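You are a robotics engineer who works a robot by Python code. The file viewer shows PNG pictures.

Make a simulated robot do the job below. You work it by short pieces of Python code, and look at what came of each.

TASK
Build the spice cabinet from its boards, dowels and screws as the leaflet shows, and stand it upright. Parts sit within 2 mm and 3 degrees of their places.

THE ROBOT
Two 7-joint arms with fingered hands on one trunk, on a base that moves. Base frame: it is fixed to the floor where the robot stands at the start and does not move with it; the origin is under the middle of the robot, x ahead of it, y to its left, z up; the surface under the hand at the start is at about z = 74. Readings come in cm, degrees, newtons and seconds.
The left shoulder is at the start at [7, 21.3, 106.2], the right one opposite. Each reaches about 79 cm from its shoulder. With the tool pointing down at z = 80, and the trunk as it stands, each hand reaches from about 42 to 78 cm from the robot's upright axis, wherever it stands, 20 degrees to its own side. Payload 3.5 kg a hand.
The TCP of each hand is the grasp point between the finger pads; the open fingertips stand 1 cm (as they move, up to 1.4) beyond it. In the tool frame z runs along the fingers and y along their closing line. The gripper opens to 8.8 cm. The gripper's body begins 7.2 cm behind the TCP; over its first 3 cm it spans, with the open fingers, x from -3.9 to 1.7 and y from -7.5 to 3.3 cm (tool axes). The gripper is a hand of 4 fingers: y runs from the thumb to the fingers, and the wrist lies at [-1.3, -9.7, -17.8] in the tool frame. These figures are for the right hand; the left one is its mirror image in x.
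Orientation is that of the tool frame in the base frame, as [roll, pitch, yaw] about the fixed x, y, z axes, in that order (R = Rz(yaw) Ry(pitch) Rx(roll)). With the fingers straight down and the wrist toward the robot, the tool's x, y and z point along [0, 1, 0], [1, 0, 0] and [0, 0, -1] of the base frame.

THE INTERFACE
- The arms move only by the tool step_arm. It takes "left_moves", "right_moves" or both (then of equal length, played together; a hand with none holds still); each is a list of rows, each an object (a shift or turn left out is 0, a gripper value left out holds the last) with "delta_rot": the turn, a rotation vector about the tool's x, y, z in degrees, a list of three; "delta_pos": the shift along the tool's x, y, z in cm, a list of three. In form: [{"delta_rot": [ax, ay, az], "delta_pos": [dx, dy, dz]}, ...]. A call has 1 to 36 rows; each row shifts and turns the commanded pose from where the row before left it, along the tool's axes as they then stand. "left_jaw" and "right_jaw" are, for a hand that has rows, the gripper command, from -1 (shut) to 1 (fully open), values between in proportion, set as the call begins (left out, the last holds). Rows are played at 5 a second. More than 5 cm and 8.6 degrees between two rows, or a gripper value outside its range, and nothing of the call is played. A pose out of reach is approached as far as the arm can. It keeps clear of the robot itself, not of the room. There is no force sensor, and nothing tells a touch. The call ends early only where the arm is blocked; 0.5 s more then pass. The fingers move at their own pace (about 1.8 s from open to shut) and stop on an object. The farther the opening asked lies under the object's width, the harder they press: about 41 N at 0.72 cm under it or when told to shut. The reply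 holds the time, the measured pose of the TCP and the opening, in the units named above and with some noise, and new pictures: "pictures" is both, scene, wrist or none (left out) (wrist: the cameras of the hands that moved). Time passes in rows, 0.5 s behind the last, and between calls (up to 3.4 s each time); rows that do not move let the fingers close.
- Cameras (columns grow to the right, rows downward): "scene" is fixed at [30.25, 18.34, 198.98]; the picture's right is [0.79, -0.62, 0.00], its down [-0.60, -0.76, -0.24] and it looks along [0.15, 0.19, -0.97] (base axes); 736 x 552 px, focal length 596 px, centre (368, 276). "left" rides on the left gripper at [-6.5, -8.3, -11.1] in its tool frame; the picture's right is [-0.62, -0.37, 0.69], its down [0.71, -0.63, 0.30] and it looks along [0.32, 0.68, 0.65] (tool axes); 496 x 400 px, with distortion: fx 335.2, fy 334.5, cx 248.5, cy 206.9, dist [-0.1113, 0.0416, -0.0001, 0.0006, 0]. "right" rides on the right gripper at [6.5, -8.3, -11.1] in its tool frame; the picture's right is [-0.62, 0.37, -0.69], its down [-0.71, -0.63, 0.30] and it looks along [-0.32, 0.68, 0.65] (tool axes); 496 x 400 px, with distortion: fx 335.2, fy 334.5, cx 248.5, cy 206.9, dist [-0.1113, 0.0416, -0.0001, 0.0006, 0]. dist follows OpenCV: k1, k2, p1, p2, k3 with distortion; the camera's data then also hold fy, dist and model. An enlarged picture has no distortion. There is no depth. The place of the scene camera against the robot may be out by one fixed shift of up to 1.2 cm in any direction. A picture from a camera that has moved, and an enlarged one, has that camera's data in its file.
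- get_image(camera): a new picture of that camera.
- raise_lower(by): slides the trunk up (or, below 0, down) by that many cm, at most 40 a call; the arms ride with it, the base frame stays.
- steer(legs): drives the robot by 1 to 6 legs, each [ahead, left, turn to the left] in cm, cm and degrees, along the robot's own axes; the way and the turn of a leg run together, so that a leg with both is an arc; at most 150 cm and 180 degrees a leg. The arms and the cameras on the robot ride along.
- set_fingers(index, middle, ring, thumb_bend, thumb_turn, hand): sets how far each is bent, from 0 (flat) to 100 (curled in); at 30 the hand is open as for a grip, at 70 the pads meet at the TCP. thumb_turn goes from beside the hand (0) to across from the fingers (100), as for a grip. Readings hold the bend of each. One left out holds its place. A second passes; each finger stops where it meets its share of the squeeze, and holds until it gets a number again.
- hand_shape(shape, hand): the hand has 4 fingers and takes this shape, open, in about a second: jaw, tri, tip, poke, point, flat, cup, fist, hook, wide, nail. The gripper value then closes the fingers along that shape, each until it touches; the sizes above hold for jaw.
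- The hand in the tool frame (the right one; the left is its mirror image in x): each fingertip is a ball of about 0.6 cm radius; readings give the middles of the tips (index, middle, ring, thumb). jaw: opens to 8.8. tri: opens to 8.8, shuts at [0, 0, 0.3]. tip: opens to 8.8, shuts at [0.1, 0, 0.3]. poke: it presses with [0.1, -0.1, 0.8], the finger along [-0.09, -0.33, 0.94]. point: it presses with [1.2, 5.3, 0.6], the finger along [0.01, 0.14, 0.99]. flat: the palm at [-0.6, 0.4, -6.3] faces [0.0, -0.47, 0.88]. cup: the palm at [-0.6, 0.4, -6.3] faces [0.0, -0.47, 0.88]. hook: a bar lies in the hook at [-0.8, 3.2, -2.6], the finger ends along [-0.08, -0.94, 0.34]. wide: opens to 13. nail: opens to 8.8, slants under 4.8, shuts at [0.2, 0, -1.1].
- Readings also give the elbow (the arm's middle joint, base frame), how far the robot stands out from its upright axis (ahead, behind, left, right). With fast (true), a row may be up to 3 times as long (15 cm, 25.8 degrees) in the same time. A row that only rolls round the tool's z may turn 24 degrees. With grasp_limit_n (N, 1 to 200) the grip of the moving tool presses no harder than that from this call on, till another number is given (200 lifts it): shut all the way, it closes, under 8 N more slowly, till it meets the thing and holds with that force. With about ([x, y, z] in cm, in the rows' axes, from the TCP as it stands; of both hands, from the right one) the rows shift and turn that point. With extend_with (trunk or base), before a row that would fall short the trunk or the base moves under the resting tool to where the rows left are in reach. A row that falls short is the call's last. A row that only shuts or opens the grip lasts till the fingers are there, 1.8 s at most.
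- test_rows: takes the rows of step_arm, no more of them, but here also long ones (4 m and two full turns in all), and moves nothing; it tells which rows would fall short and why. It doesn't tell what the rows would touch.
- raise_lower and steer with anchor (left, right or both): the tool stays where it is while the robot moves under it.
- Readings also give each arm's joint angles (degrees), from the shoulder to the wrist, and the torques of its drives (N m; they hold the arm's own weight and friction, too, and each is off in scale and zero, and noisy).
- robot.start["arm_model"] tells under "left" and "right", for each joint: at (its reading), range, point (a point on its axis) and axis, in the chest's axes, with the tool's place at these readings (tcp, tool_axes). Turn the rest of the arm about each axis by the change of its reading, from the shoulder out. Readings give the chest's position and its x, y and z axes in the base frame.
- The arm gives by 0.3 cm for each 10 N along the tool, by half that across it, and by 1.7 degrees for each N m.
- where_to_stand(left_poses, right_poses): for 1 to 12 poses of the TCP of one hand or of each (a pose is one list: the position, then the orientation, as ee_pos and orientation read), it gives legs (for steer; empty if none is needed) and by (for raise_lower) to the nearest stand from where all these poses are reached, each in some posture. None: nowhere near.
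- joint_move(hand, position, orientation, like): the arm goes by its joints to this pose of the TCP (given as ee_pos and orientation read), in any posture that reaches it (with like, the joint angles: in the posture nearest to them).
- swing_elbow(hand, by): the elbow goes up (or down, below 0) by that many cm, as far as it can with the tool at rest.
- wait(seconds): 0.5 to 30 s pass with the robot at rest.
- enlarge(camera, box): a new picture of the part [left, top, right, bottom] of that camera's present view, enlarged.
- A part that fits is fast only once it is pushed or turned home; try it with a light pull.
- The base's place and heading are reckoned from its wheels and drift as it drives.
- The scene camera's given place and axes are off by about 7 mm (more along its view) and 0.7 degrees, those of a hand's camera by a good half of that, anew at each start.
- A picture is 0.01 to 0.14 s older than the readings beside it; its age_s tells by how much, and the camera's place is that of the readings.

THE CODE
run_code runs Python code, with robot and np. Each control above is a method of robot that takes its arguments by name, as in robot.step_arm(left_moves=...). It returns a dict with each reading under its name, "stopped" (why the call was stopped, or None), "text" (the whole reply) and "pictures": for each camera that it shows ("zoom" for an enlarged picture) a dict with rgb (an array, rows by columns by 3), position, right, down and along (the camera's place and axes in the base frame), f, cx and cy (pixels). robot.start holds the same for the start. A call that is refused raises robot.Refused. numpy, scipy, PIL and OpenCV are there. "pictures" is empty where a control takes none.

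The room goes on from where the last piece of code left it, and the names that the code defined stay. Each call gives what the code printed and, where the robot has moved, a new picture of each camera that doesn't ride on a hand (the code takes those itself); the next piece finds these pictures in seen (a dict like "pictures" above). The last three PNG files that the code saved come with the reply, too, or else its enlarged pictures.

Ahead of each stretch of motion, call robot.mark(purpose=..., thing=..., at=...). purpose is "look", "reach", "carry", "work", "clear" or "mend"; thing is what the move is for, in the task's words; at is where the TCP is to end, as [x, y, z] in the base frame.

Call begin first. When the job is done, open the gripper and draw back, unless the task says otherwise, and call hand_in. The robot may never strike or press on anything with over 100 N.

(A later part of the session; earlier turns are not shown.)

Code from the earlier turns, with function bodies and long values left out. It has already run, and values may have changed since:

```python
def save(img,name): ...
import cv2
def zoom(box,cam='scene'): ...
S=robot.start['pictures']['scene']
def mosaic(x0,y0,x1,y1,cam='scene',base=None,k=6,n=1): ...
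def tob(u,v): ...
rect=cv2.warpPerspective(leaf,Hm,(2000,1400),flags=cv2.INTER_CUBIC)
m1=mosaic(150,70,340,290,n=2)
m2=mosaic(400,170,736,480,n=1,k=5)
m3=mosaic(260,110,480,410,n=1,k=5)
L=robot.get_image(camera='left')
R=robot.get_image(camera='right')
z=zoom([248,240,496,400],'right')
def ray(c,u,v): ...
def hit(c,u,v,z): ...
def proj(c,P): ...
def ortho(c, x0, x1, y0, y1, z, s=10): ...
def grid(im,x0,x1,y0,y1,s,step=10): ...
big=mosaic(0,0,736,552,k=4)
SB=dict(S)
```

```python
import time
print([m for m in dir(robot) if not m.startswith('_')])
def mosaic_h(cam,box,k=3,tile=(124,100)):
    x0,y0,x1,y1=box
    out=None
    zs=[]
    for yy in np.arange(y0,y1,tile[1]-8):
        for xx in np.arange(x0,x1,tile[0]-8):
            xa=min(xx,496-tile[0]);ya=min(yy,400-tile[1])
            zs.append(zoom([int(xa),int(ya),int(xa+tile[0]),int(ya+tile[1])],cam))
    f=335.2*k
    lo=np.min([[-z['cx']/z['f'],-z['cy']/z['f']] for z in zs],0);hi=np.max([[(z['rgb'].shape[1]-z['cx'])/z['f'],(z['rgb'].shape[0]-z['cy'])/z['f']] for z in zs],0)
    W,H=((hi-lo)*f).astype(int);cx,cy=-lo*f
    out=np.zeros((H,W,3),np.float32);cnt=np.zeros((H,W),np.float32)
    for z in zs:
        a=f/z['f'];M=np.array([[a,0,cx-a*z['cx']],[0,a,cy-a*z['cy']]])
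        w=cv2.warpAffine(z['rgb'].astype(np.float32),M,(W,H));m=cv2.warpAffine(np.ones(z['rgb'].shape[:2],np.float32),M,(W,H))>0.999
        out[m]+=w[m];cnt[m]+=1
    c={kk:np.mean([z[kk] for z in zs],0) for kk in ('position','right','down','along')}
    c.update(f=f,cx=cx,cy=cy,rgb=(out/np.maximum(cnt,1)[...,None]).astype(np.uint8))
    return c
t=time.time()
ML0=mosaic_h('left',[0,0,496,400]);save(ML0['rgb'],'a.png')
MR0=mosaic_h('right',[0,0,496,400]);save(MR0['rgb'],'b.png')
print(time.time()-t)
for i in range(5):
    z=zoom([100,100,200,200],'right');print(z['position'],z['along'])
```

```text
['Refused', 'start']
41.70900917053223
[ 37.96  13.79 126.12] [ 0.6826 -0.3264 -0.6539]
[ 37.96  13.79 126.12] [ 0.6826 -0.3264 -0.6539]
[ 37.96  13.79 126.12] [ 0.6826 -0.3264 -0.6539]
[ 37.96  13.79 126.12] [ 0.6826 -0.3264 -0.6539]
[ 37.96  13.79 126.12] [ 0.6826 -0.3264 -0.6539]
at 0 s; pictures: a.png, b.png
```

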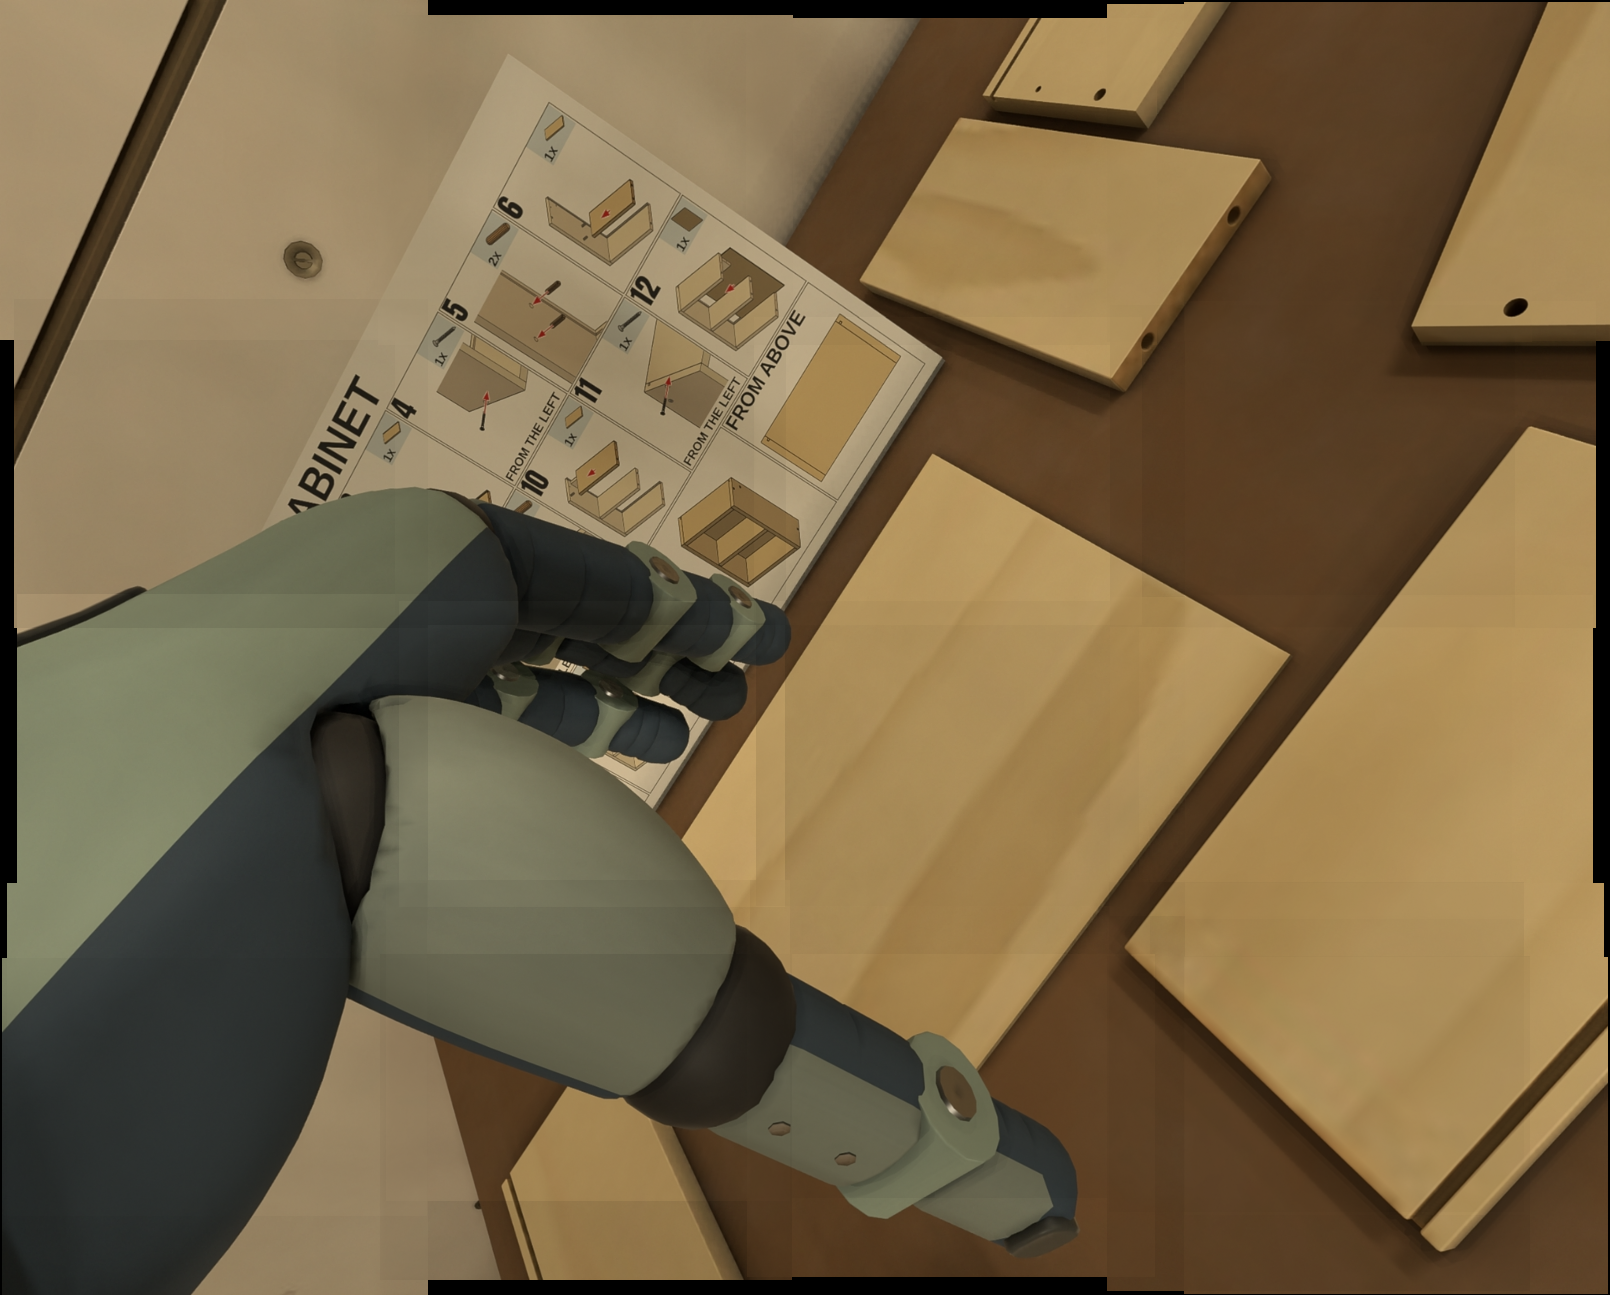

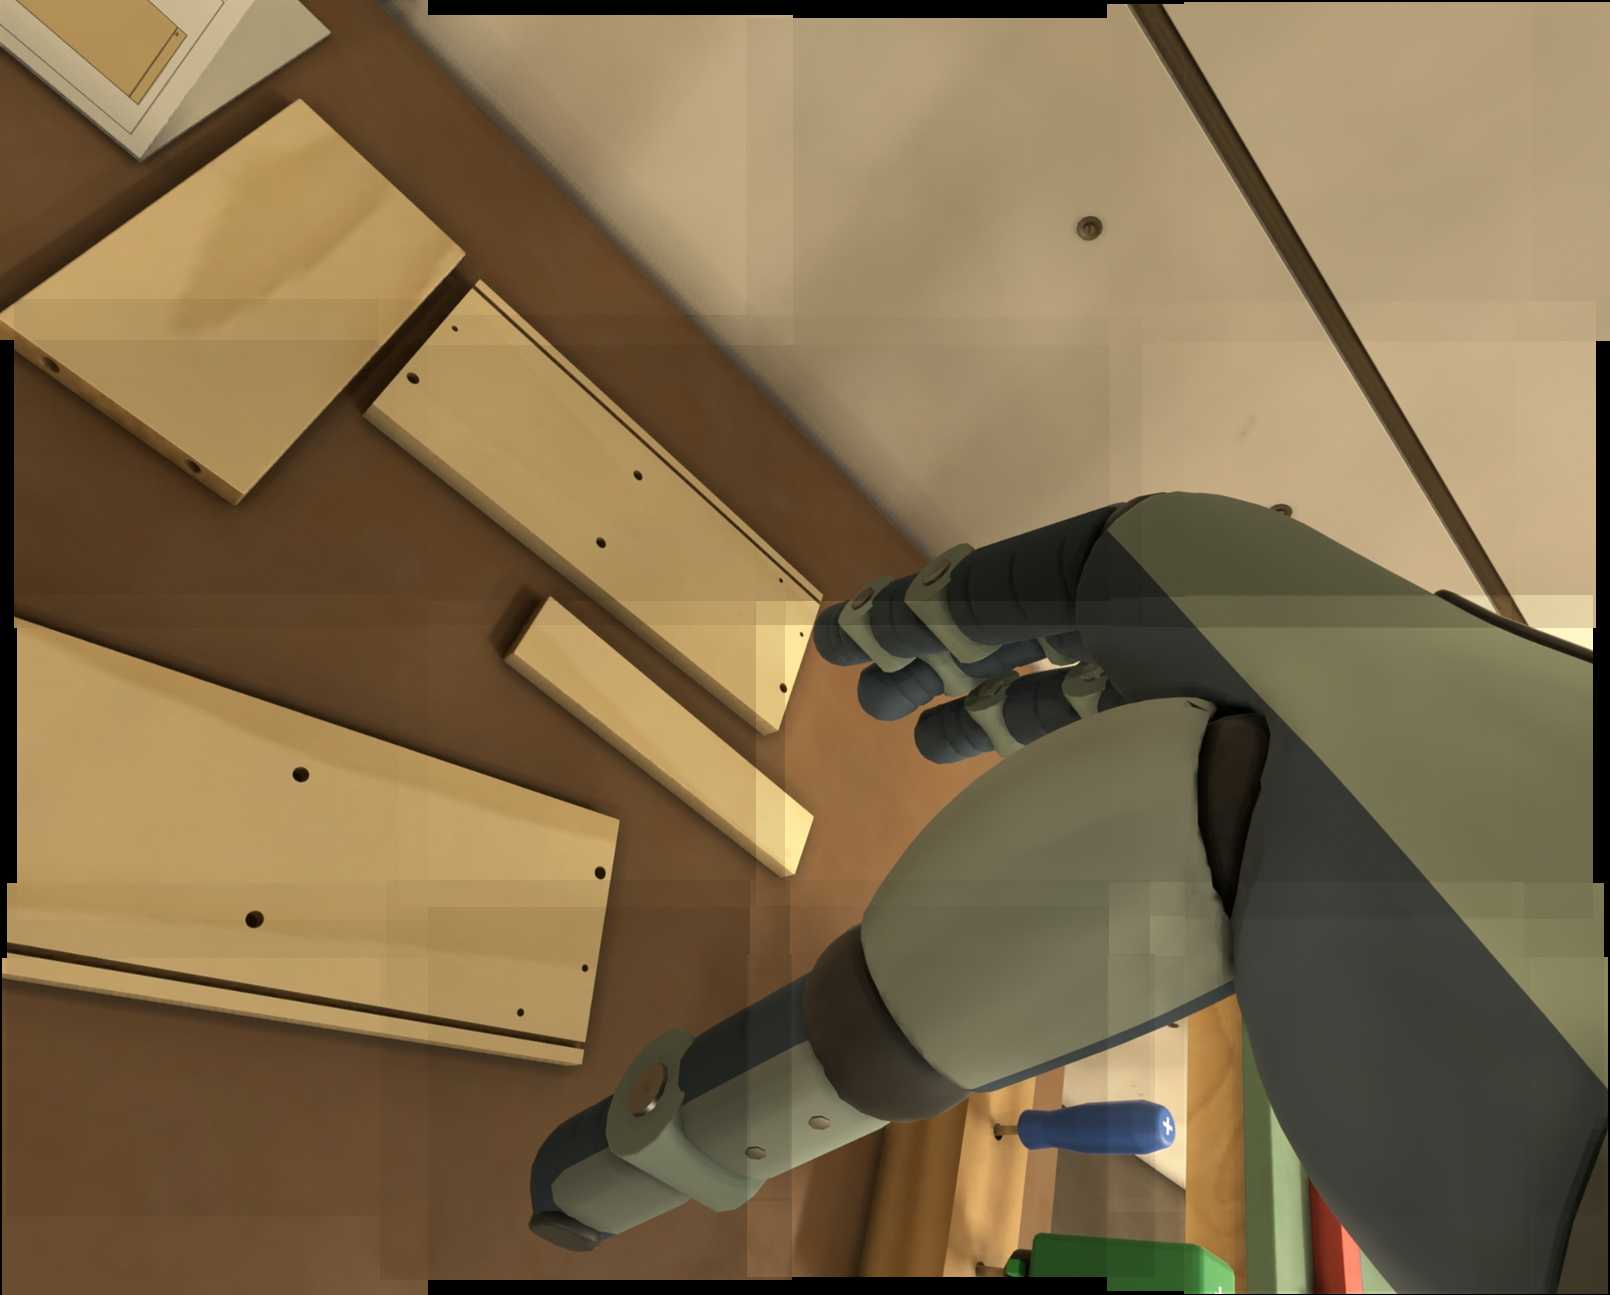

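```python
z1=zoom([270,325,363,400],'right');z2=zoom([310,333,393,400],'right')
save(np.hstack([z1['rgb'][:390],z2['rgb'][:390]]),'a.png')
save(cv2.resize(rect[120:960,0:1010],None,fx=1.7,fy=1.7,interpolation=cv2.INTER_CUBIC),'b.png')
save(cv2.resize(rect[540:1400,990:2000],None,fx=1.7,fy=1.7,interpolation=cv2.INTER_CUBIC),'c.png')
```

```text
at 0 s; pictures: a.png, b.png, c.png
```

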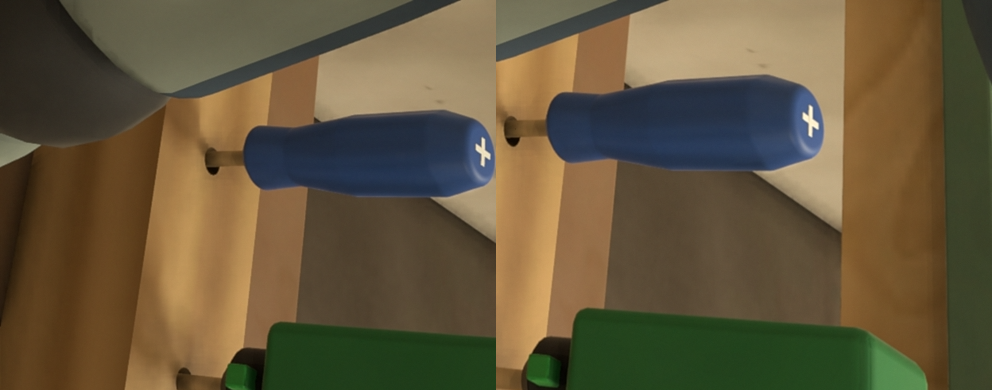

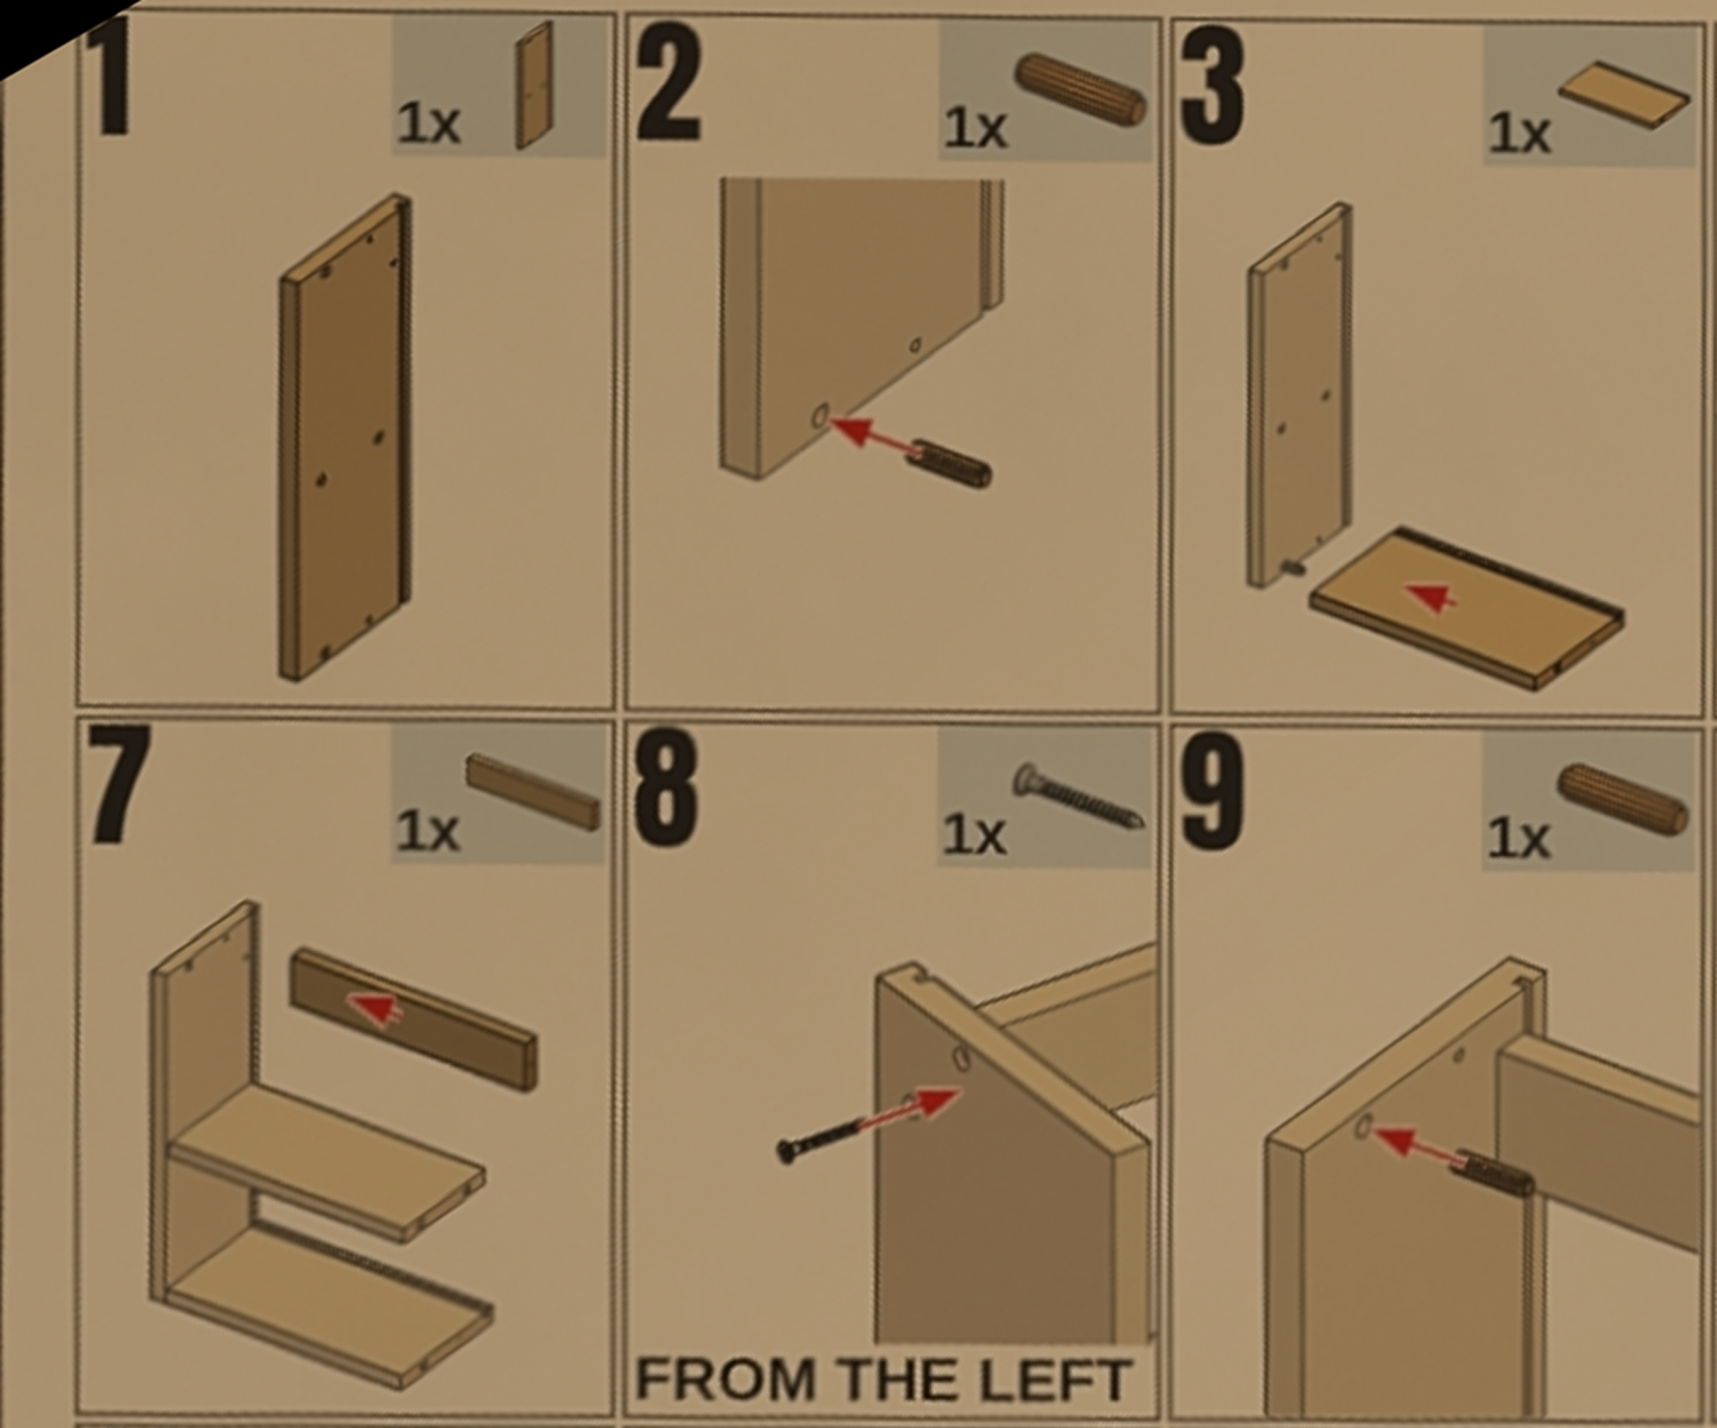

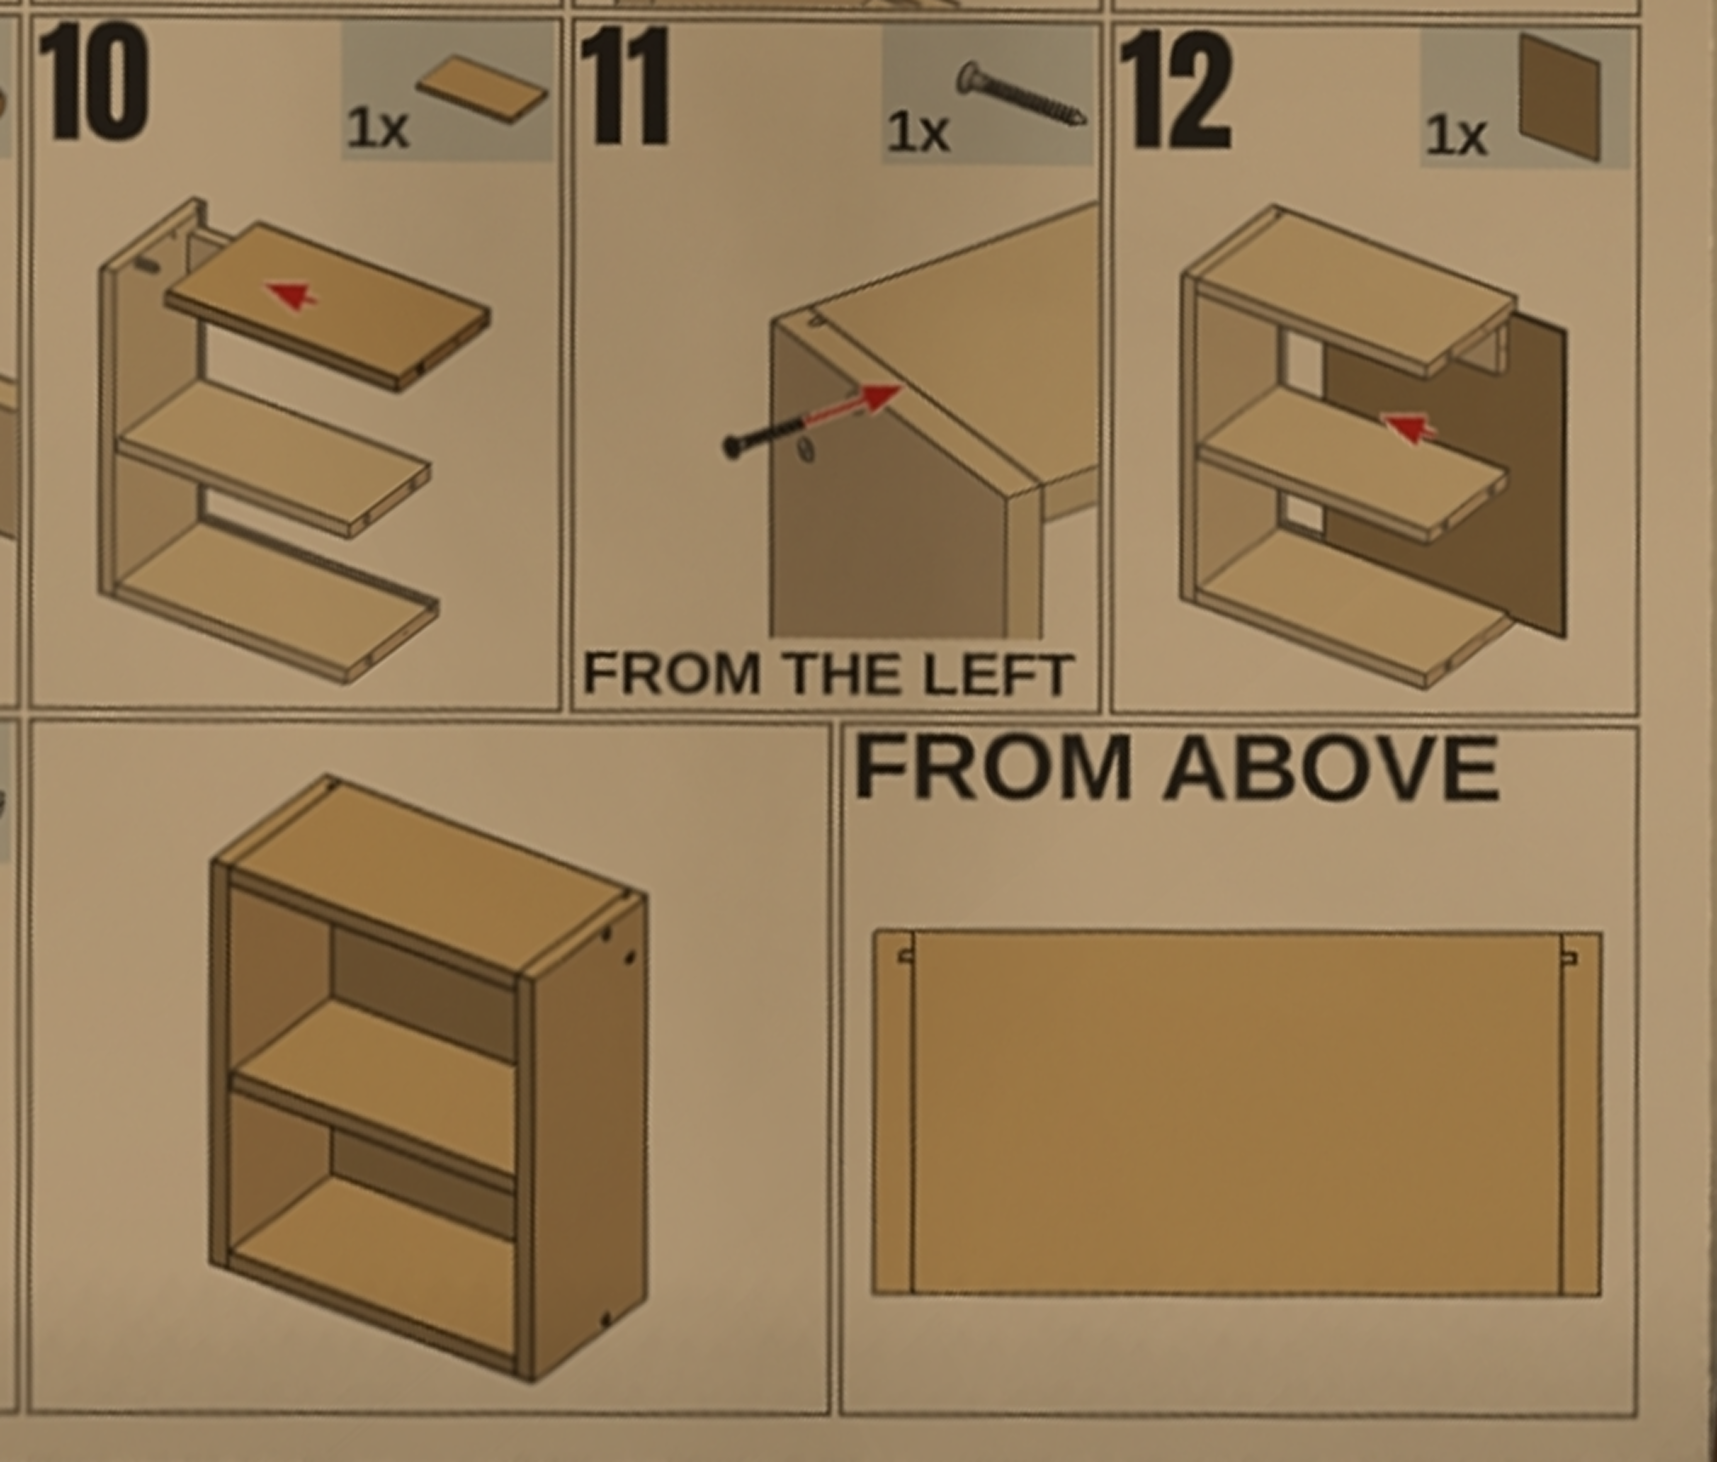

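```python
lib=r'''
import numpy as np, cv2
from PIL import Image
from scipy.spatial.transform import Rotation as Rot
from scipy.optimize import least_squares
from scipy.ndimage import map_coordinates, gaussian_filter1d
A=np.array
def nrm(v): v=A(v,float); return v/np.linalg.norm(v)
def rv(v): return Rot.from_rotvec(np.radians(A(v,float))).as_matrix()
def vr(R): return np.degrees(Rot.from_matrix(R).as_rotvec())
def TT(R=None,p=(0,0,0)):
    T=np.eye(4); T[:3,3]=p
    if R is not None: T[:3,:3]=R
    return T
def inv(T): return TT(T[:3,:3].T,-T[:3,:3].T@T[:3,3])
def ap(T,P): return A(P,float)@T[:3,:3].T+T[:3,3]
def D6(x): return TT(rv(x[3:6]),x[:3])
def X6(T): return np.r_[T[:3,3],vr(T[:3,:3])]
def eul(e): return Rot.from_euler('xyz',e,degrees=True).as_matrix()
def toeul(R): return Rot.from_matrix(R).as_euler('xyz',degrees=True)
def camT(c):
    R=np.stack([c['right'],c['down'],c['along']],1).astype(float); u,s,vt=np.linalg.svd(R)
    return TT(u@vt,c['position'])
def pj(v,Tc,P):
    Q=ap(inv(Tc),np.atleast_2d(P)); x=Q[:,0]/Q[:,2]; y=Q[:,1]/Q[:,2]
    if 'dist' in v:
        k1,k2,p1,p2,k3=v['dist']; r2=x*x+y*y; g=1+k1*r2+k2*r2*r2
        x,y=x*g+2*p1*x*y+p2*(r2+2*x*x),y*g+p1*(r2+2*y*y)+2*p2*x*y
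    return np.stack([v['cx']-.5+v['f']*x,v['cy']-.5+v.get('fy',v['f'])*y],1)
def ry(v,Tc,u,w):
    if 'dist' in v:
        K=A([[v['f'],0,v['cx']-.5],[0,v['fy'],v['cy']-.5],[0,0,1]])
        p=cv2.undistortPoints(A([[[u,w]]],float),K,A(v['dist']))[0,0]
    else: p=[(u-v['cx']+.5)/v['f'],(w-v['cy']+.5)/v['f']]
    return Tc[:3,3],nrm(Tc[:3,:3]@A([p[0],p[1],1]))
def onplane(o,d,p0,n): return o+d*(np.dot(A(p0)-o,n)/np.dot(d,n))
def tri(rays):
    M=np.zeros((3,3));b=np.zeros(3)
    for o,d in rays: K=np.eye(3)-np.outer(d,d);M+=K;b+=K@o
    P=np.linalg.solve(M,b)
    return P,[float(np.linalg.norm(np.cross(P-o,d))) for o,d in rays]
def boxedges(lo,hi):
    E=[];c=[A(lo,float),A(hi,float)]
    for a in range(3):
        b,d=(a+1)%3,(a+2)%3
        for i in (0,1):
            for j in (0,1):
                p=np.zeros(3);p[b]=c[i][b];p[d]=c[j][d];q=p.copy();p[a]=c[0][a];q[a]=c[1][a]
                n1=np.zeros(3);n1[b]=2*i-1;n2=np.zeros(3);n2[d]=2*j-1
                E.append((p,q,n1,n2))
    return E
def occl(o,P,boxes,eps=0.06):
    m=np.zeros(len(P),bool)
    for T,lo,hi in boxes:
        Ti=inv(T);oo=ap(Ti,o);d=ap(Ti,P)-oo;d[np.abs(d)<1e-9]=1e-9
        t1=(A(lo)+eps-oo)/d;t2=(A(hi)-eps-oo)/d
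        tn=np.minimum(t1,t2).max(1);tf=np.maximum(t1,t2).min(1)
        m|=(tn<tf)&(tn<1)&(tf>0)
    return m
def findedge(v,uv,t,R,avg=3,sig=1.0,prior=1.0):
    if 'lg' not in v: v['lg']=np.sqrt(v['rgb'].astype(np.float32))
    n=np.stack([-t[:,1],t[:,0]],1);s=np.arange(-R-3,R+3.01,.5);a=np.arange(-avg,avg+1.)
    X=uv[:,None,None,:]+s[None,:,None,None]*n[:,None,None,:]+a[None,None,:,None]*t[:,None,None,:]
    pr=np.stack([map_coordinates(v['lg'][...,c],[X[...,1],X[...,0]],order=1,mode='nearest').mean(2) for c in range(3)],-1)
    g=np.linalg.norm(gaussian_filter1d(pr,2*sig,axis=1,order=1),axis=2)*2
    g[:,:5]=0;g[:,-5:]=0
    pk=(g>=np.roll(g,1,1))&(g>=np.roll(g,-1,1));pk[:,:6]=False;pk[:,-6:]=False
    sc=np.where(pk,g,0)*np.exp(-prior*(s/R)**2)[None]
    k=sc.argmax(1);i=np.arange(len(uv));k=np.clip(k,1,len(s)-2)
    g0,g1,g2=g[i,k-1],g[i,k],g[i,k+1]
    off=s[k]+.25*(g0-g2)/np.minimum(g0-2*g1+g2,-1e-6)
    return uv+off[:,None]*n,n,np.where(sc.max(1)>0,g1,0)
def blob(v,uv,r):
    # centre of a dark blob near uv, r ~ its radius in px
    im=v['rgb'].astype(np.float32).sum(2);R=int(r*2+4)
    for it in range(2):
        x0,y0=int(max(uv[0]-R,0)),int(max(uv[1]-R,0));w=im[y0:int(uv[1]+R+1),x0:int(uv[0]+R+1)]
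        if w.size<16: return None
        bg=np.percentile(w,70);lo=np.percentile(w,1);th=bg-(bg-lo)*.3
        n,lab,st,ce=cv2.connectedComponentsWithStats((w<th).astype(np.uint8))
        c=[(np.hypot(*(ce[i]+[x0,y0]-uv)),i) for i in range(1,n) if st[i,4]>.15*r*r and st[i,0]>0 and st[i,1]>0 and st[i,0]+st[i,2]<w.shape[1] and st[i,1]+st[i,3]<w.shape[0]]
        if not c: return None
        i=min(c)[1];m=cv2.dilate((lab==i).astype(np.uint8),np.ones((3,3)))>0
        wt=np.clip((bg-w)/((bg-lo)*.55),0,1)*m;yy,xx=np.mgrid[:w.shape[0],:w.shape[1]]
        uv=A([(wt*xx).sum(),(wt*yy).sum()])/wt.sum()+[x0,y0]
    return uv
'''
open('lib.py','w').write(lib);exec(lib)
CAL={'scene':np.zeros(6),'left':np.zeros(6),'right':np.zeros(6)}
DR=np.eye(4)   # world <- reported
def mk(v,cam):
    v=dict(v);v['cam']=cam;v['T0']=camT(v) if cam=='scene' else DR@camT(v);return v
def CT(v,cal=None): return v['T0']@D6((cal or CAL)[v['cam']])
vS=mk(SB,'scene');vL=mk(ML0,'left');vR=mk(MR0,'right')
# rough correspondences: ortho (u,v)->xy for the scene, pixels for the hands
def so(u,v): return pj(vS,CT(vS),[110-v/10,110-u/10,75.2])[0]
C={'Lb_dow':(so(889.5,578.5),(1516,307),None,8),
'Lm1':(so(1023.5,507),None,(300,774),7),'Lm2':(so(1055,571),None,(254,919),7),'Lt_dow':(so(1185,433),None,(600,873),6),
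'Lt_scr':(so(1209.5,483),None,(585,968),4),'Lr':(so(1191,525),None,(520,1012),4),'Lb_scr':(so(914,628),None,None,4),
'Rb_dow':(so(902.5,280),(1100,94),(413,378),6),'Rb_scr':(so(892.5,225),(1038,89),(455,328),3),
'Rm1':(so(1052.5,255),None,(601,542),6),'Rm2':(so(1039,184.5),None,(638,475),6),'Rt_dow':(so(1226,215),None,(783,688),5),'Rt_scr':(so(1215.5,160),None,(801,634),3),'Rr':(so(1175.5,138),None,(781,580),3),
'Sh1':(None,(1147,341),(51,365),6),'Sh2':(None,(1234,214),(193,466),6)}
OBS0={}
for k,(a,b,c,r) in C.items():
    o=[]
    for v,p in ((vS,a),(vL,b),(vR,c)):
        if p is not None:
            q=blob(v,A(p,float),r)
            o.append((v,q if q is not None else A(p,float)))
            if q is None: print('noblob',k,v['cam'])
    OBS0[k]=o
    if len(o)>1:
        P,e=tri([ry(v,CT(v),*q) for v,q in o]);print(k,P.round(2),np.round(e,2))
```

```text
Lb_dow [52.93 21.65 73.83] [0.83 0.83]
Lm1 [59.35  8.5  74.87] [0.92 0.92]
Lm2 [54.12  4.68 69.77] [0.88 0.88]
Lt_dow [68.39 -8.86 70.9 ] [0.74 0.74]
Lt_scr [ 63.59 -11.88  69.61] [0.63 0.63]
Lr [ 59.43 -10.32  68.37] [0.58 0.58]
Rb_dow [82.14 20.88 75.18] [1.2  0.81 0.58]
Rb_scr [87.56 21.93 75.19] [1.21 0.84 0.57]
Rm1 [84.98  5.48 74.2 ] [0.89 0.89]
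Rm2 [91.96  6.86 74.34] [0.88 0.88]
Rt_dow [ 89.99 -12.52  72.69] [0.81 0.81]
Rt_scr [ 95.36 -11.34  73.01] [0.82 0.82]
Rr [97.4  -7.14 73.33] [0.85 0.85]
Sh1 [66.49 30.87 74.73] [0.28 0.28]
noblob Sh2 left
noblob Sh2 right
Sh2 [67.74 23.89 74.82] [0.27 0.27]
at 0 s; pictures: none, as the robot has not moved
```

```python
lib2=r'''
def model(name,d):
    t,D,H,W=d['t'],d['D'],d['H'],d['W'];g0,g1=d['g0'],d['g1'];ex,ey,ez=np.eye(3)
    holes=[];extra=[]
    if name in('L','R'):
        lo,hi=([0,0,0],[t,D,H]) if name=='L' else ([t+W,0,0],[2*t+W,D,H])
        xi,xo,n=(t,0,ex) if name=='L' else (t+W,2*t+W,-ex)
        for y,z in((d['yd'],t/2),(d['yd2'],H-t/2),(d['y1'],d['zs']),(d['y2'],d['zs'])): holes.append((A([xi,y,z]),n,.41))
        for y,z in((d['ys'],t/2),(d['ys2'],H-t/2),(d['yr'],d['zr'])): holes+= [(A([xi,y,z]),n,.22),(A([xo,y,z]),-n,.4)]
        extra=[(A([xi,g,0]),A([xi,g,H]),n,s*ey) for g,s in((g0,1),(g1,-1))]
    elif name in('B','T'):
        lo,hi=([t,0,0],[t+W,D,t]) if name=='B' else ([t,0,H-t],[t+W,D,H])
        zi,zc,n=(t,t/2,ez) if name=='B' else (H-t,H-t/2,-ez)
        for x,m in((t,-ex),(t+W,ex)): holes+=[(A([x,d['yd'],zc]),m,.41),(A([x,d['ys'],zc]),m,.13)]
        extra=[(A([t,g,zi]),A([t+W,g,zi]),n,s*ey) for g,s in((g0,1),(g1,-1))]
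    elif name=='S':
        lo,hi=[t,d['s0'],d['zs']-t/2],[t+W,d['s1'],d['zs']+t/2]
        for x,m in((t,-ex),(t+W,ex)): holes+=[(A([x,d['y1'],d['zs']]),m,.41),(A([x,d['y2'],d['zs']]),m,.41)]
    elif name=='Ra':
        lo,hi=[t,d['yr']-t/2,d['zr']-d['rw']/2],[t+W,d['yr']+t/2,d['zr']+d['rw']/2]
        for x,m in((t,-ex),(t+W,ex)): holes+=[(A([x,d['yr'],d['zr']]),m,.13)]
    elif name=='K':
        gc=(g0+g1)/2;lo,hi=[t+W/2-d['kw']/2,gc-d['kt']/2,H/2-d['kh']/2],[t+W/2+d['kw']/2,gc+d['kt']/2,H/2+d['kh']/2]
    elif name=='blk':
        lo,hi=[-d['bw']/2,-d['bl']/2,0],[d['bw']/2,d['bl']/2,d['bh']]
    elif name in EXTRA: lo,hi=EXTRA[name](d)
    E=boxedges(lo,hi)+extra
    return dict(lo=A(lo,float),hi=A(hi,float),P=A([e[0] for e in E]),Q=A([e[1] for e in E]),n1=A([e[2] for e in E]),n2=A([e[3] for e in E]),holes=holes)
EXTRA={}
def VT(v,cal=None,dv=None):
    T=v['T0']
    if v['cam']!='scene':
        T=DRS[v['stand']]@T
        x=dv if dv is not None else NZ.get(v.get('shot'))
        if x is not None:
            M=MOUNT[v['cam']];T=T@inv(M)@D6(x)@M
    return T@D6((cal or CAL)[v['cam']])
def _m(s):
    R=A([[-.6186,s*.3688,-s*.6937],[-s*.7147,-.6309,.3019],[-s*.3264,.6826,.6539]]).T;u,_,vt=np.linalg.svd(R);return TT(u@vt,[s*6.5,-8.3,-11.1])
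MOUNT={'right':_m(1),'left':_m(-1)}
def samples(v,name,poses,dims,step=1.0,mode='sil',occ=None):
    m=model(name,dims);T=poses[name];Tc=VT(v);o=ap(inv(T),Tc[:3,3]);out=[]
    for i in range(len(m['P'])):
        p,q=m['P'][i],m['Q'][i];L=np.linalg.norm(q-p);dd=nrm(o-(p+q)/2);a,b=dd@m['n1'][i],dd@m['n2'][i]
        if i>=12:
            if a<.15 or mode=='nogroove': continue
        elif max(a,b)<.06: continue
        elif i<12 and min(a,b)>0 and min(a,b)<.12: continue
        lower=min((T[:3,:3]@m['n1'][i])[2],(T[:3,:3]@m['n2'][i])[2])<-.7 and ap(T,(p+q)/2)[2]<ZT+.5
        if lower and mode!='all': continue
        n=max(int(L/step),2)
        out+=[(i,f) for f in (np.arange(n)+.5)/n if min(f,1-f)*L>.2]
    if not out: return None
    I=A([a for a,b in out]);F=A([b for a,b in out]);P=ap(T,m['P'][I]+F[:,None]*(m['Q'][I]-m['P'][I]))
    Qc=ap(inv(Tc),P);ok=(Qc[:,2]>3)&(np.hypot(Qc[:,0],Qc[:,1])<1.25*Qc[:,2])
    uv=pj(v,Tc,P);h,w=v['rgb'].shape[:2];ok&=(uv[:,0]>6)&(uv[:,1]>6)&(uv[:,0]<w-7)&(uv[:,1]<h-7)
    bx=[(poses[k],model(k,dims)['lo'],model(k,dims)['hi']) for k in (occ if occ is not None else poses) if k!=name]
    ok&=~occl(Tc[:3,3],P,bx)
    if not ok.any(): return None
    I,F,P,uv=I[ok],F[ok],P[ok],uv[ok]
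    t=pj(v,Tc,P+.01*((m['Q'][I]-m['P'][I])/np.linalg.norm(m['Q'][I]-m['P'][I],axis=1)[:,None])@T[:3,:3].T)-uv;t/=np.linalg.norm(t,axis=1)[:,None]
    return I,F,P,uv,t,Qc[ok,2]
def woodish(v,uv):
    if 'sm' not in v: v['sm']=cv2.blur(v['rgb'],(3,3)).astype(np.float32)
    h,w=v['rgb'].shape[:2];c=v['sm'][np.clip(uv[:,1].round().astype(int),0,h-1),np.clip(uv[:,0].round().astype(int),0,w-1)]
    return (c[:,0]>1.1*c[:,1])&(c[:,0]>1.55*c[:,2])&(c[:,0]>8)
def assoc(v,name,poses,dims,Rcm=.3,step=1.0,mode='sil',gmin=.12,occ=None,holes=True):
    out=[];s=samples(v,name,poses,dims,step,mode,occ)
    if s is not None:
        I,F,P,uv,t,z=s;R=int(np.clip(Rcm*v['f']/np.median(z),2,60))
        q,n,g=findedge(v,uv,t,R)
        ok=(g>gmin)&(woodish(v,q+3*n)|woodish(v,q-3*n))&((woodish(v,q+3*n)&woodish(v,q-3*n))|v.get('anybg',False))
        if ok.any(): out.append(dict(k='e',v=v,b=name,I=I[ok],F=F[ok],q=q[ok],n=n[ok],w=z[ok]/v['f']))
    if holes:
        m=model(name,dims);T=poses[name];Tc=VT(v)
        bx=[(poses[k],model(k,dims)['lo'],model(k,dims)['hi']) for k in (occ if occ is not None else poses) if k!=name]
        for i,(c,n,r) in enumerate(m['holes']):
            P=ap(T,c);dd=Tc[:3,3]-P;z=ap(inv(Tc),P)[2]
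            if z<3 or nrm(dd)@(T[:3,:3]@n)<.3 or (name,i) in FILLED or occl(Tc[:3,3],(P+.1*T[:3,:3]@n)[None],bx)[0]: continue
            uv=pj(v,Tc,P)[0];h,w=v['rgb'].shape[:2];rp=r*v['f']/z
            if rp<1.5 or not(rp*2<uv[0]<w-rp*2 and rp*2<uv[1]<h-rp*2): continue
            ring=uv+1.7*rp*A([[1,0],[0,1],[-1,0],[0,-1]])
            if woodish(v,ring).sum()<3: continue
            q=blob(v,uv,rp)
            if q is not None and np.hypot(*(q-uv))*z/v['f']<max(Rcm,.1): out.append(dict(k='h',v=v,b=name,i=i,q=q,w=z/v['f']))
    return out
FILLED=set()
def solve(obs,poses,dims,free={},fdims={},fcal=(),fshots=(),fstands=(),fz=False,pts=None,extra=None,verbose=True,fs=.03):
    # free: name or tuple of names (rigid group) -> 'flat'|'6'|list of world axes (0..5)
    global ZT
    pts=pts if pts is not None else {}
    idx={};x0=[];pw=[]
    def add(k,val,sig):
        val=np.atleast_1d(val);idx[k]=slice(len(x0),len(x0)+len(val));x0.extend(val);pw.extend(np.broadcast_to(sig,val.shape))
    cen={}
    for g,md in free.items():
        ax={'flat':[0,1,5],'6':list(range(6))}.get(md) if isinstance(md,str) else md
        n0=g if isinstance(g,str) else g[0];m=model(n0,dims);cen[g]=(ap(poses[n0],(m['lo']+m['hi'])/2),ax,md=='flat')
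        add(('b',g),np.zeros(len(ax)),10.)
    for k,s in fdims.items(): add(('d',k),0.,s)
    for c in fcal: add(('c',c),CAL[c],[.5,.5,.8,.5,.5,.5] if c=='scene' else [.3,.3,.4,.3,.3,.3])
    for s in fshots: add(('s',s),NZ.get(s,np.zeros(6)),SIGN)
    for s in fstands: add(('w',s),np.zeros(3),[3,3,3])
    if fz: add('z',0.,1.)
    p0={k:A(p,float) for k,p in pts.items()}
    for k in pts: add(('p',k),np.zeros(3),10.)
    x0=A(x0,float);pw=A(pw,float);D0={s:DRS[s].copy() for s in fstands}
    def unpack(x):
        d=dict(dims)
        for k in fdims: d[k]=dims[k]+x[idx[('d',k)]][0]
        P=dict(poses);dz=x[idx['z']][0] if fz else 0
        for g,(c,ax,fl) in cen.items():
            y=np.zeros(6);y[ax]=x[idx[('b',g)]];M=TT(None,c)@D6(y)@TT(None,-c)
            for n in([g] if isinstance(g,str) else g): P[n]=M@poses[n]
            if fl:
                ns=[g] if isinstance(g,str) else g;m=model(ns[0],d);r=P[ns[0]][2]
                low=np.minimum(r[:3]*m['lo'],r[:3]*m['hi']).sum()+r[3]
                for n in ns: P[n]=TT(None,[0,0,ZT+dz-low])@P[n]
        cal={c:(x[idx[('c',c)]] if c in fcal else CAL[c]) for c in CAL}
        for s in fstands: y=x[idx[('w',s)]];DRS[s]=TT(None,[55,0,0])@D6([y[0],y[1],0,0,0,y[2]])@TT(None,[-55,0,0])@D0[s]
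        return d,P,cal,dz,{k:p0[k]+x[idx[('p',k)]] for k in pts}
    def res(x,split=False):
        d,P,cal,dz,pp=unpack(x);ms={};vt={};r=[]
        for o in obs:
            v=o['v']
            if id(v) not in vt: vt[id(v)]=VT(v,cal,x[idx[('s',v['shot'])]] if ('s',v.get('shot')) in idx else None)
            Tc=vt[id(v)]
            if o['k']=='p': e=(pj(v,Tc,pp[o['b']])[0]-o['q'])*o['w']*o.get('g',2)
            elif o['k']=='f': e=(pj(v,Tc,o['fn'](Tc,cal,P,d))[0]-o['q'])*o['w']*o.get('g',1)
            else:
                if o['b'] not in ms: ms[o['b']]=model(o['b'],d)
                m=ms[o['b']];T=P[o['b']]
                if o['k']=='e': e=((pj(v,Tc,ap(T,m['P'][o['I']]+o['F'][:,None]*(m['Q'][o['I']]-m['P'][o['I']])))-o['q'])*o['n']).sum(1)*o['w']
                elif o['k']=='h': e=(pj(v,Tc,ap(T,m['holes'][o['i']][0]))[0]-o['q'])*o['w']
                elif o['k']=='c': e=(pj(v,Tc,ap(T,o['P']))[0]-o['q'])*o['w']
            r.append(e)
        if split: return r
        rr=[]
        for o,e in zip(obs,r):
            f=o.get('fs',fs);e=np.sign(e)*f*np.sqrt(np.log1p((e/f)**2))
            rr.append(e/(o.get('s',.05) if o['k']=='e' else o.get('s',.02)))
        rr.append(x/pw)
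        if extra: rr.append(A(extra(d,P,cal,pp),float))
        return np.concatenate(rr)
    s=least_squares(res,x0,method='trf',x_scale=1.0,diff_step=None,max_nfev=25)
    r=res(s.x,True);d,P,cal,dz,pp=unpack(s.x)
    dims.update(d);poses.update(P);CAL.update({c:A(cal[c]) for c in cal});ZT+=dz;pts.update(pp)
    for k in fshots: NZ[k]=s.x[idx[('s',k)]].copy()
    sd=np.sqrt(np.diag(np.linalg.pinv(s.jac.T@s.jac)));solve.sd={k:sd[i] for k,i in idx.items()};solve.r=r
    if verbose:
        e=np.concatenate([a for a,o in zip(r,obs) if o['k']=='e']+[[0]]);h=np.concatenate([a for a,o in zip(r,obs) if o['k']!='e']+[[0]])
        print('edges %d med %.3f p90 %.3f | pts %d med %.3f max %.3f'%(len(e),np.median(abs(e)),np.percentile(abs(e),90),len(h)//2,np.median(abs(h)),abs(h).max()))
SIGN=[.03,.03,.03,.1,.1,.1]
def draw(v,poses,dims,names=None,obs=(),P=None,sc=1):
    im=cv2.resize(v['rgb'],None,fx=sc,fy=sc,interpolation=cv2.INTER_CUBIC) if sc!=1 else v['rgb'].copy()
    f=lambda q:tuple((( A(q)+.5)*sc-.5).round().astype(int))
    for n in(names if names is not None else poses):
        s=samples(v,n,poses,dims,.4,'all')
        if s is not None:
            for q in s[3]: cv2.circle(im,f(q),1,(0,255,255),-1)
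        m=model(n,dims);Tc=VT(v)
        for c,nn,r in m['holes']:
            p=ap(poses[n],c)
            if (Tc[:3,3]-p)@(poses[n][:3,:3]@nn)>0 and ap(inv(Tc),p)[2]>3: cv2.drawMarker(im,f(pj(v,Tc,p)[0]),(0,255,0),0,7,1)
    for o in obs:
        if o['v'] is v:
            for q in np.atleast_2d(o['q']): cv2.circle(im,f(q),1,(255,0,0),-1)
    if P is not None:
        for q in pj(v,VT(v),P): cv2.drawMarker(im,f(q),(255,0,255),0,11,1)
    return im
'''
open('lib2.py','w').write(lib2);exec(lib2)
DRS={0:np.eye(4)};NZ={};STAND=0;ZT=74.0
for v,s in((vS,None),(vL,'L0'),(vR,'R0')): v['stand']=0;v['shot']=s
DIM=dict(t=1.6,D=13.9,H=34.2,W=24.8,g0=12.5,g1=12.9,yd=3.3,yd2=3.3,ys=8.9,ys2=8.9,y1=3.3,y2=10.3,zs=17.1,yr=11.6,zr=30.1,s0=.2,s1=12.4,rw=5.0,kw=25.6,kh=31.6,kt=.3,bw=6.,bl=21.,bh=2.)
def oxy(u,v): return A([110-v/10,110-u/10])
def flatpose(name,up,a,b,pa,pb):
    # body axis `up` points up; body points a,b lie at xy pa,pb
    up=A(up,float);d=nrm(A(b,float)-a);e=nrm(np.r_[pb-pa,0]);z=A([0,0,1.])
    R=np.stack([e,np.cross(z,e),z],1)@np.stack([d,np.cross(up,d),up],0)
    T=TT(R,np.r_[(pa+pb)/2,0]-R@((A(a)+b)/2));m=model(name,DIM);r=T[2]
    T[2,3]+=ZT-(np.minimum(r[:3]*m['lo'],r[:3]*m['hi']).sum()+r[3]);return T
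d=DIM;t,D,H,W=d['t'],d['D'],d['H'],d['W']
PO={}
PO['L']=flatpose('L',[1,0,0],[t,0,0],[t,D,H],oxy(868,550),oxy(1238,524))
PO['R']=flatpose('R',[-1,0,0],[t+W,D,0],[t+W,0,H],oxy(876,177),oxy(1240,247))
PO['B']=flatpose('B',[0,0,1],[t,D,t],[t+W,0,t],oxy(881,757),oxy(613,665))
PO['T']=flatpose('T',[0,0,-1],[t,0,H-t],[t+W,D,H-t],oxy(302,490),oxy(212,759))
PO['S']=flatpose('S',[0,0,1],[t,.2,0],[t+W,12.4,0],oxy(903,417),oxy(737,195))
PO['Ra']=flatpose('Ra',[0,1,0],[t,0,27.6],[t+W,0,32.6],oxy(1059,367),oxy(1301,279))
PO['K']=flatpose('K',[0,1,0],[1.2,0,1.3],[26.8,0,32.9],oxy(741,615),oxy(383,425))
PO['blk']=flatpose('blk',[0,0,1],[0,-10,0],[0,10,0],oxy(480,775),oxy(272,817))
save(draw(vS,PO,DIM)[200:2000:1,600:2944][::1],'a.png')
im=Image.open('a.png');im.resize((im.width*2//3,im.height*2//3)).save('a.png')
```

```text
at 0 s; pictures: a.png
```

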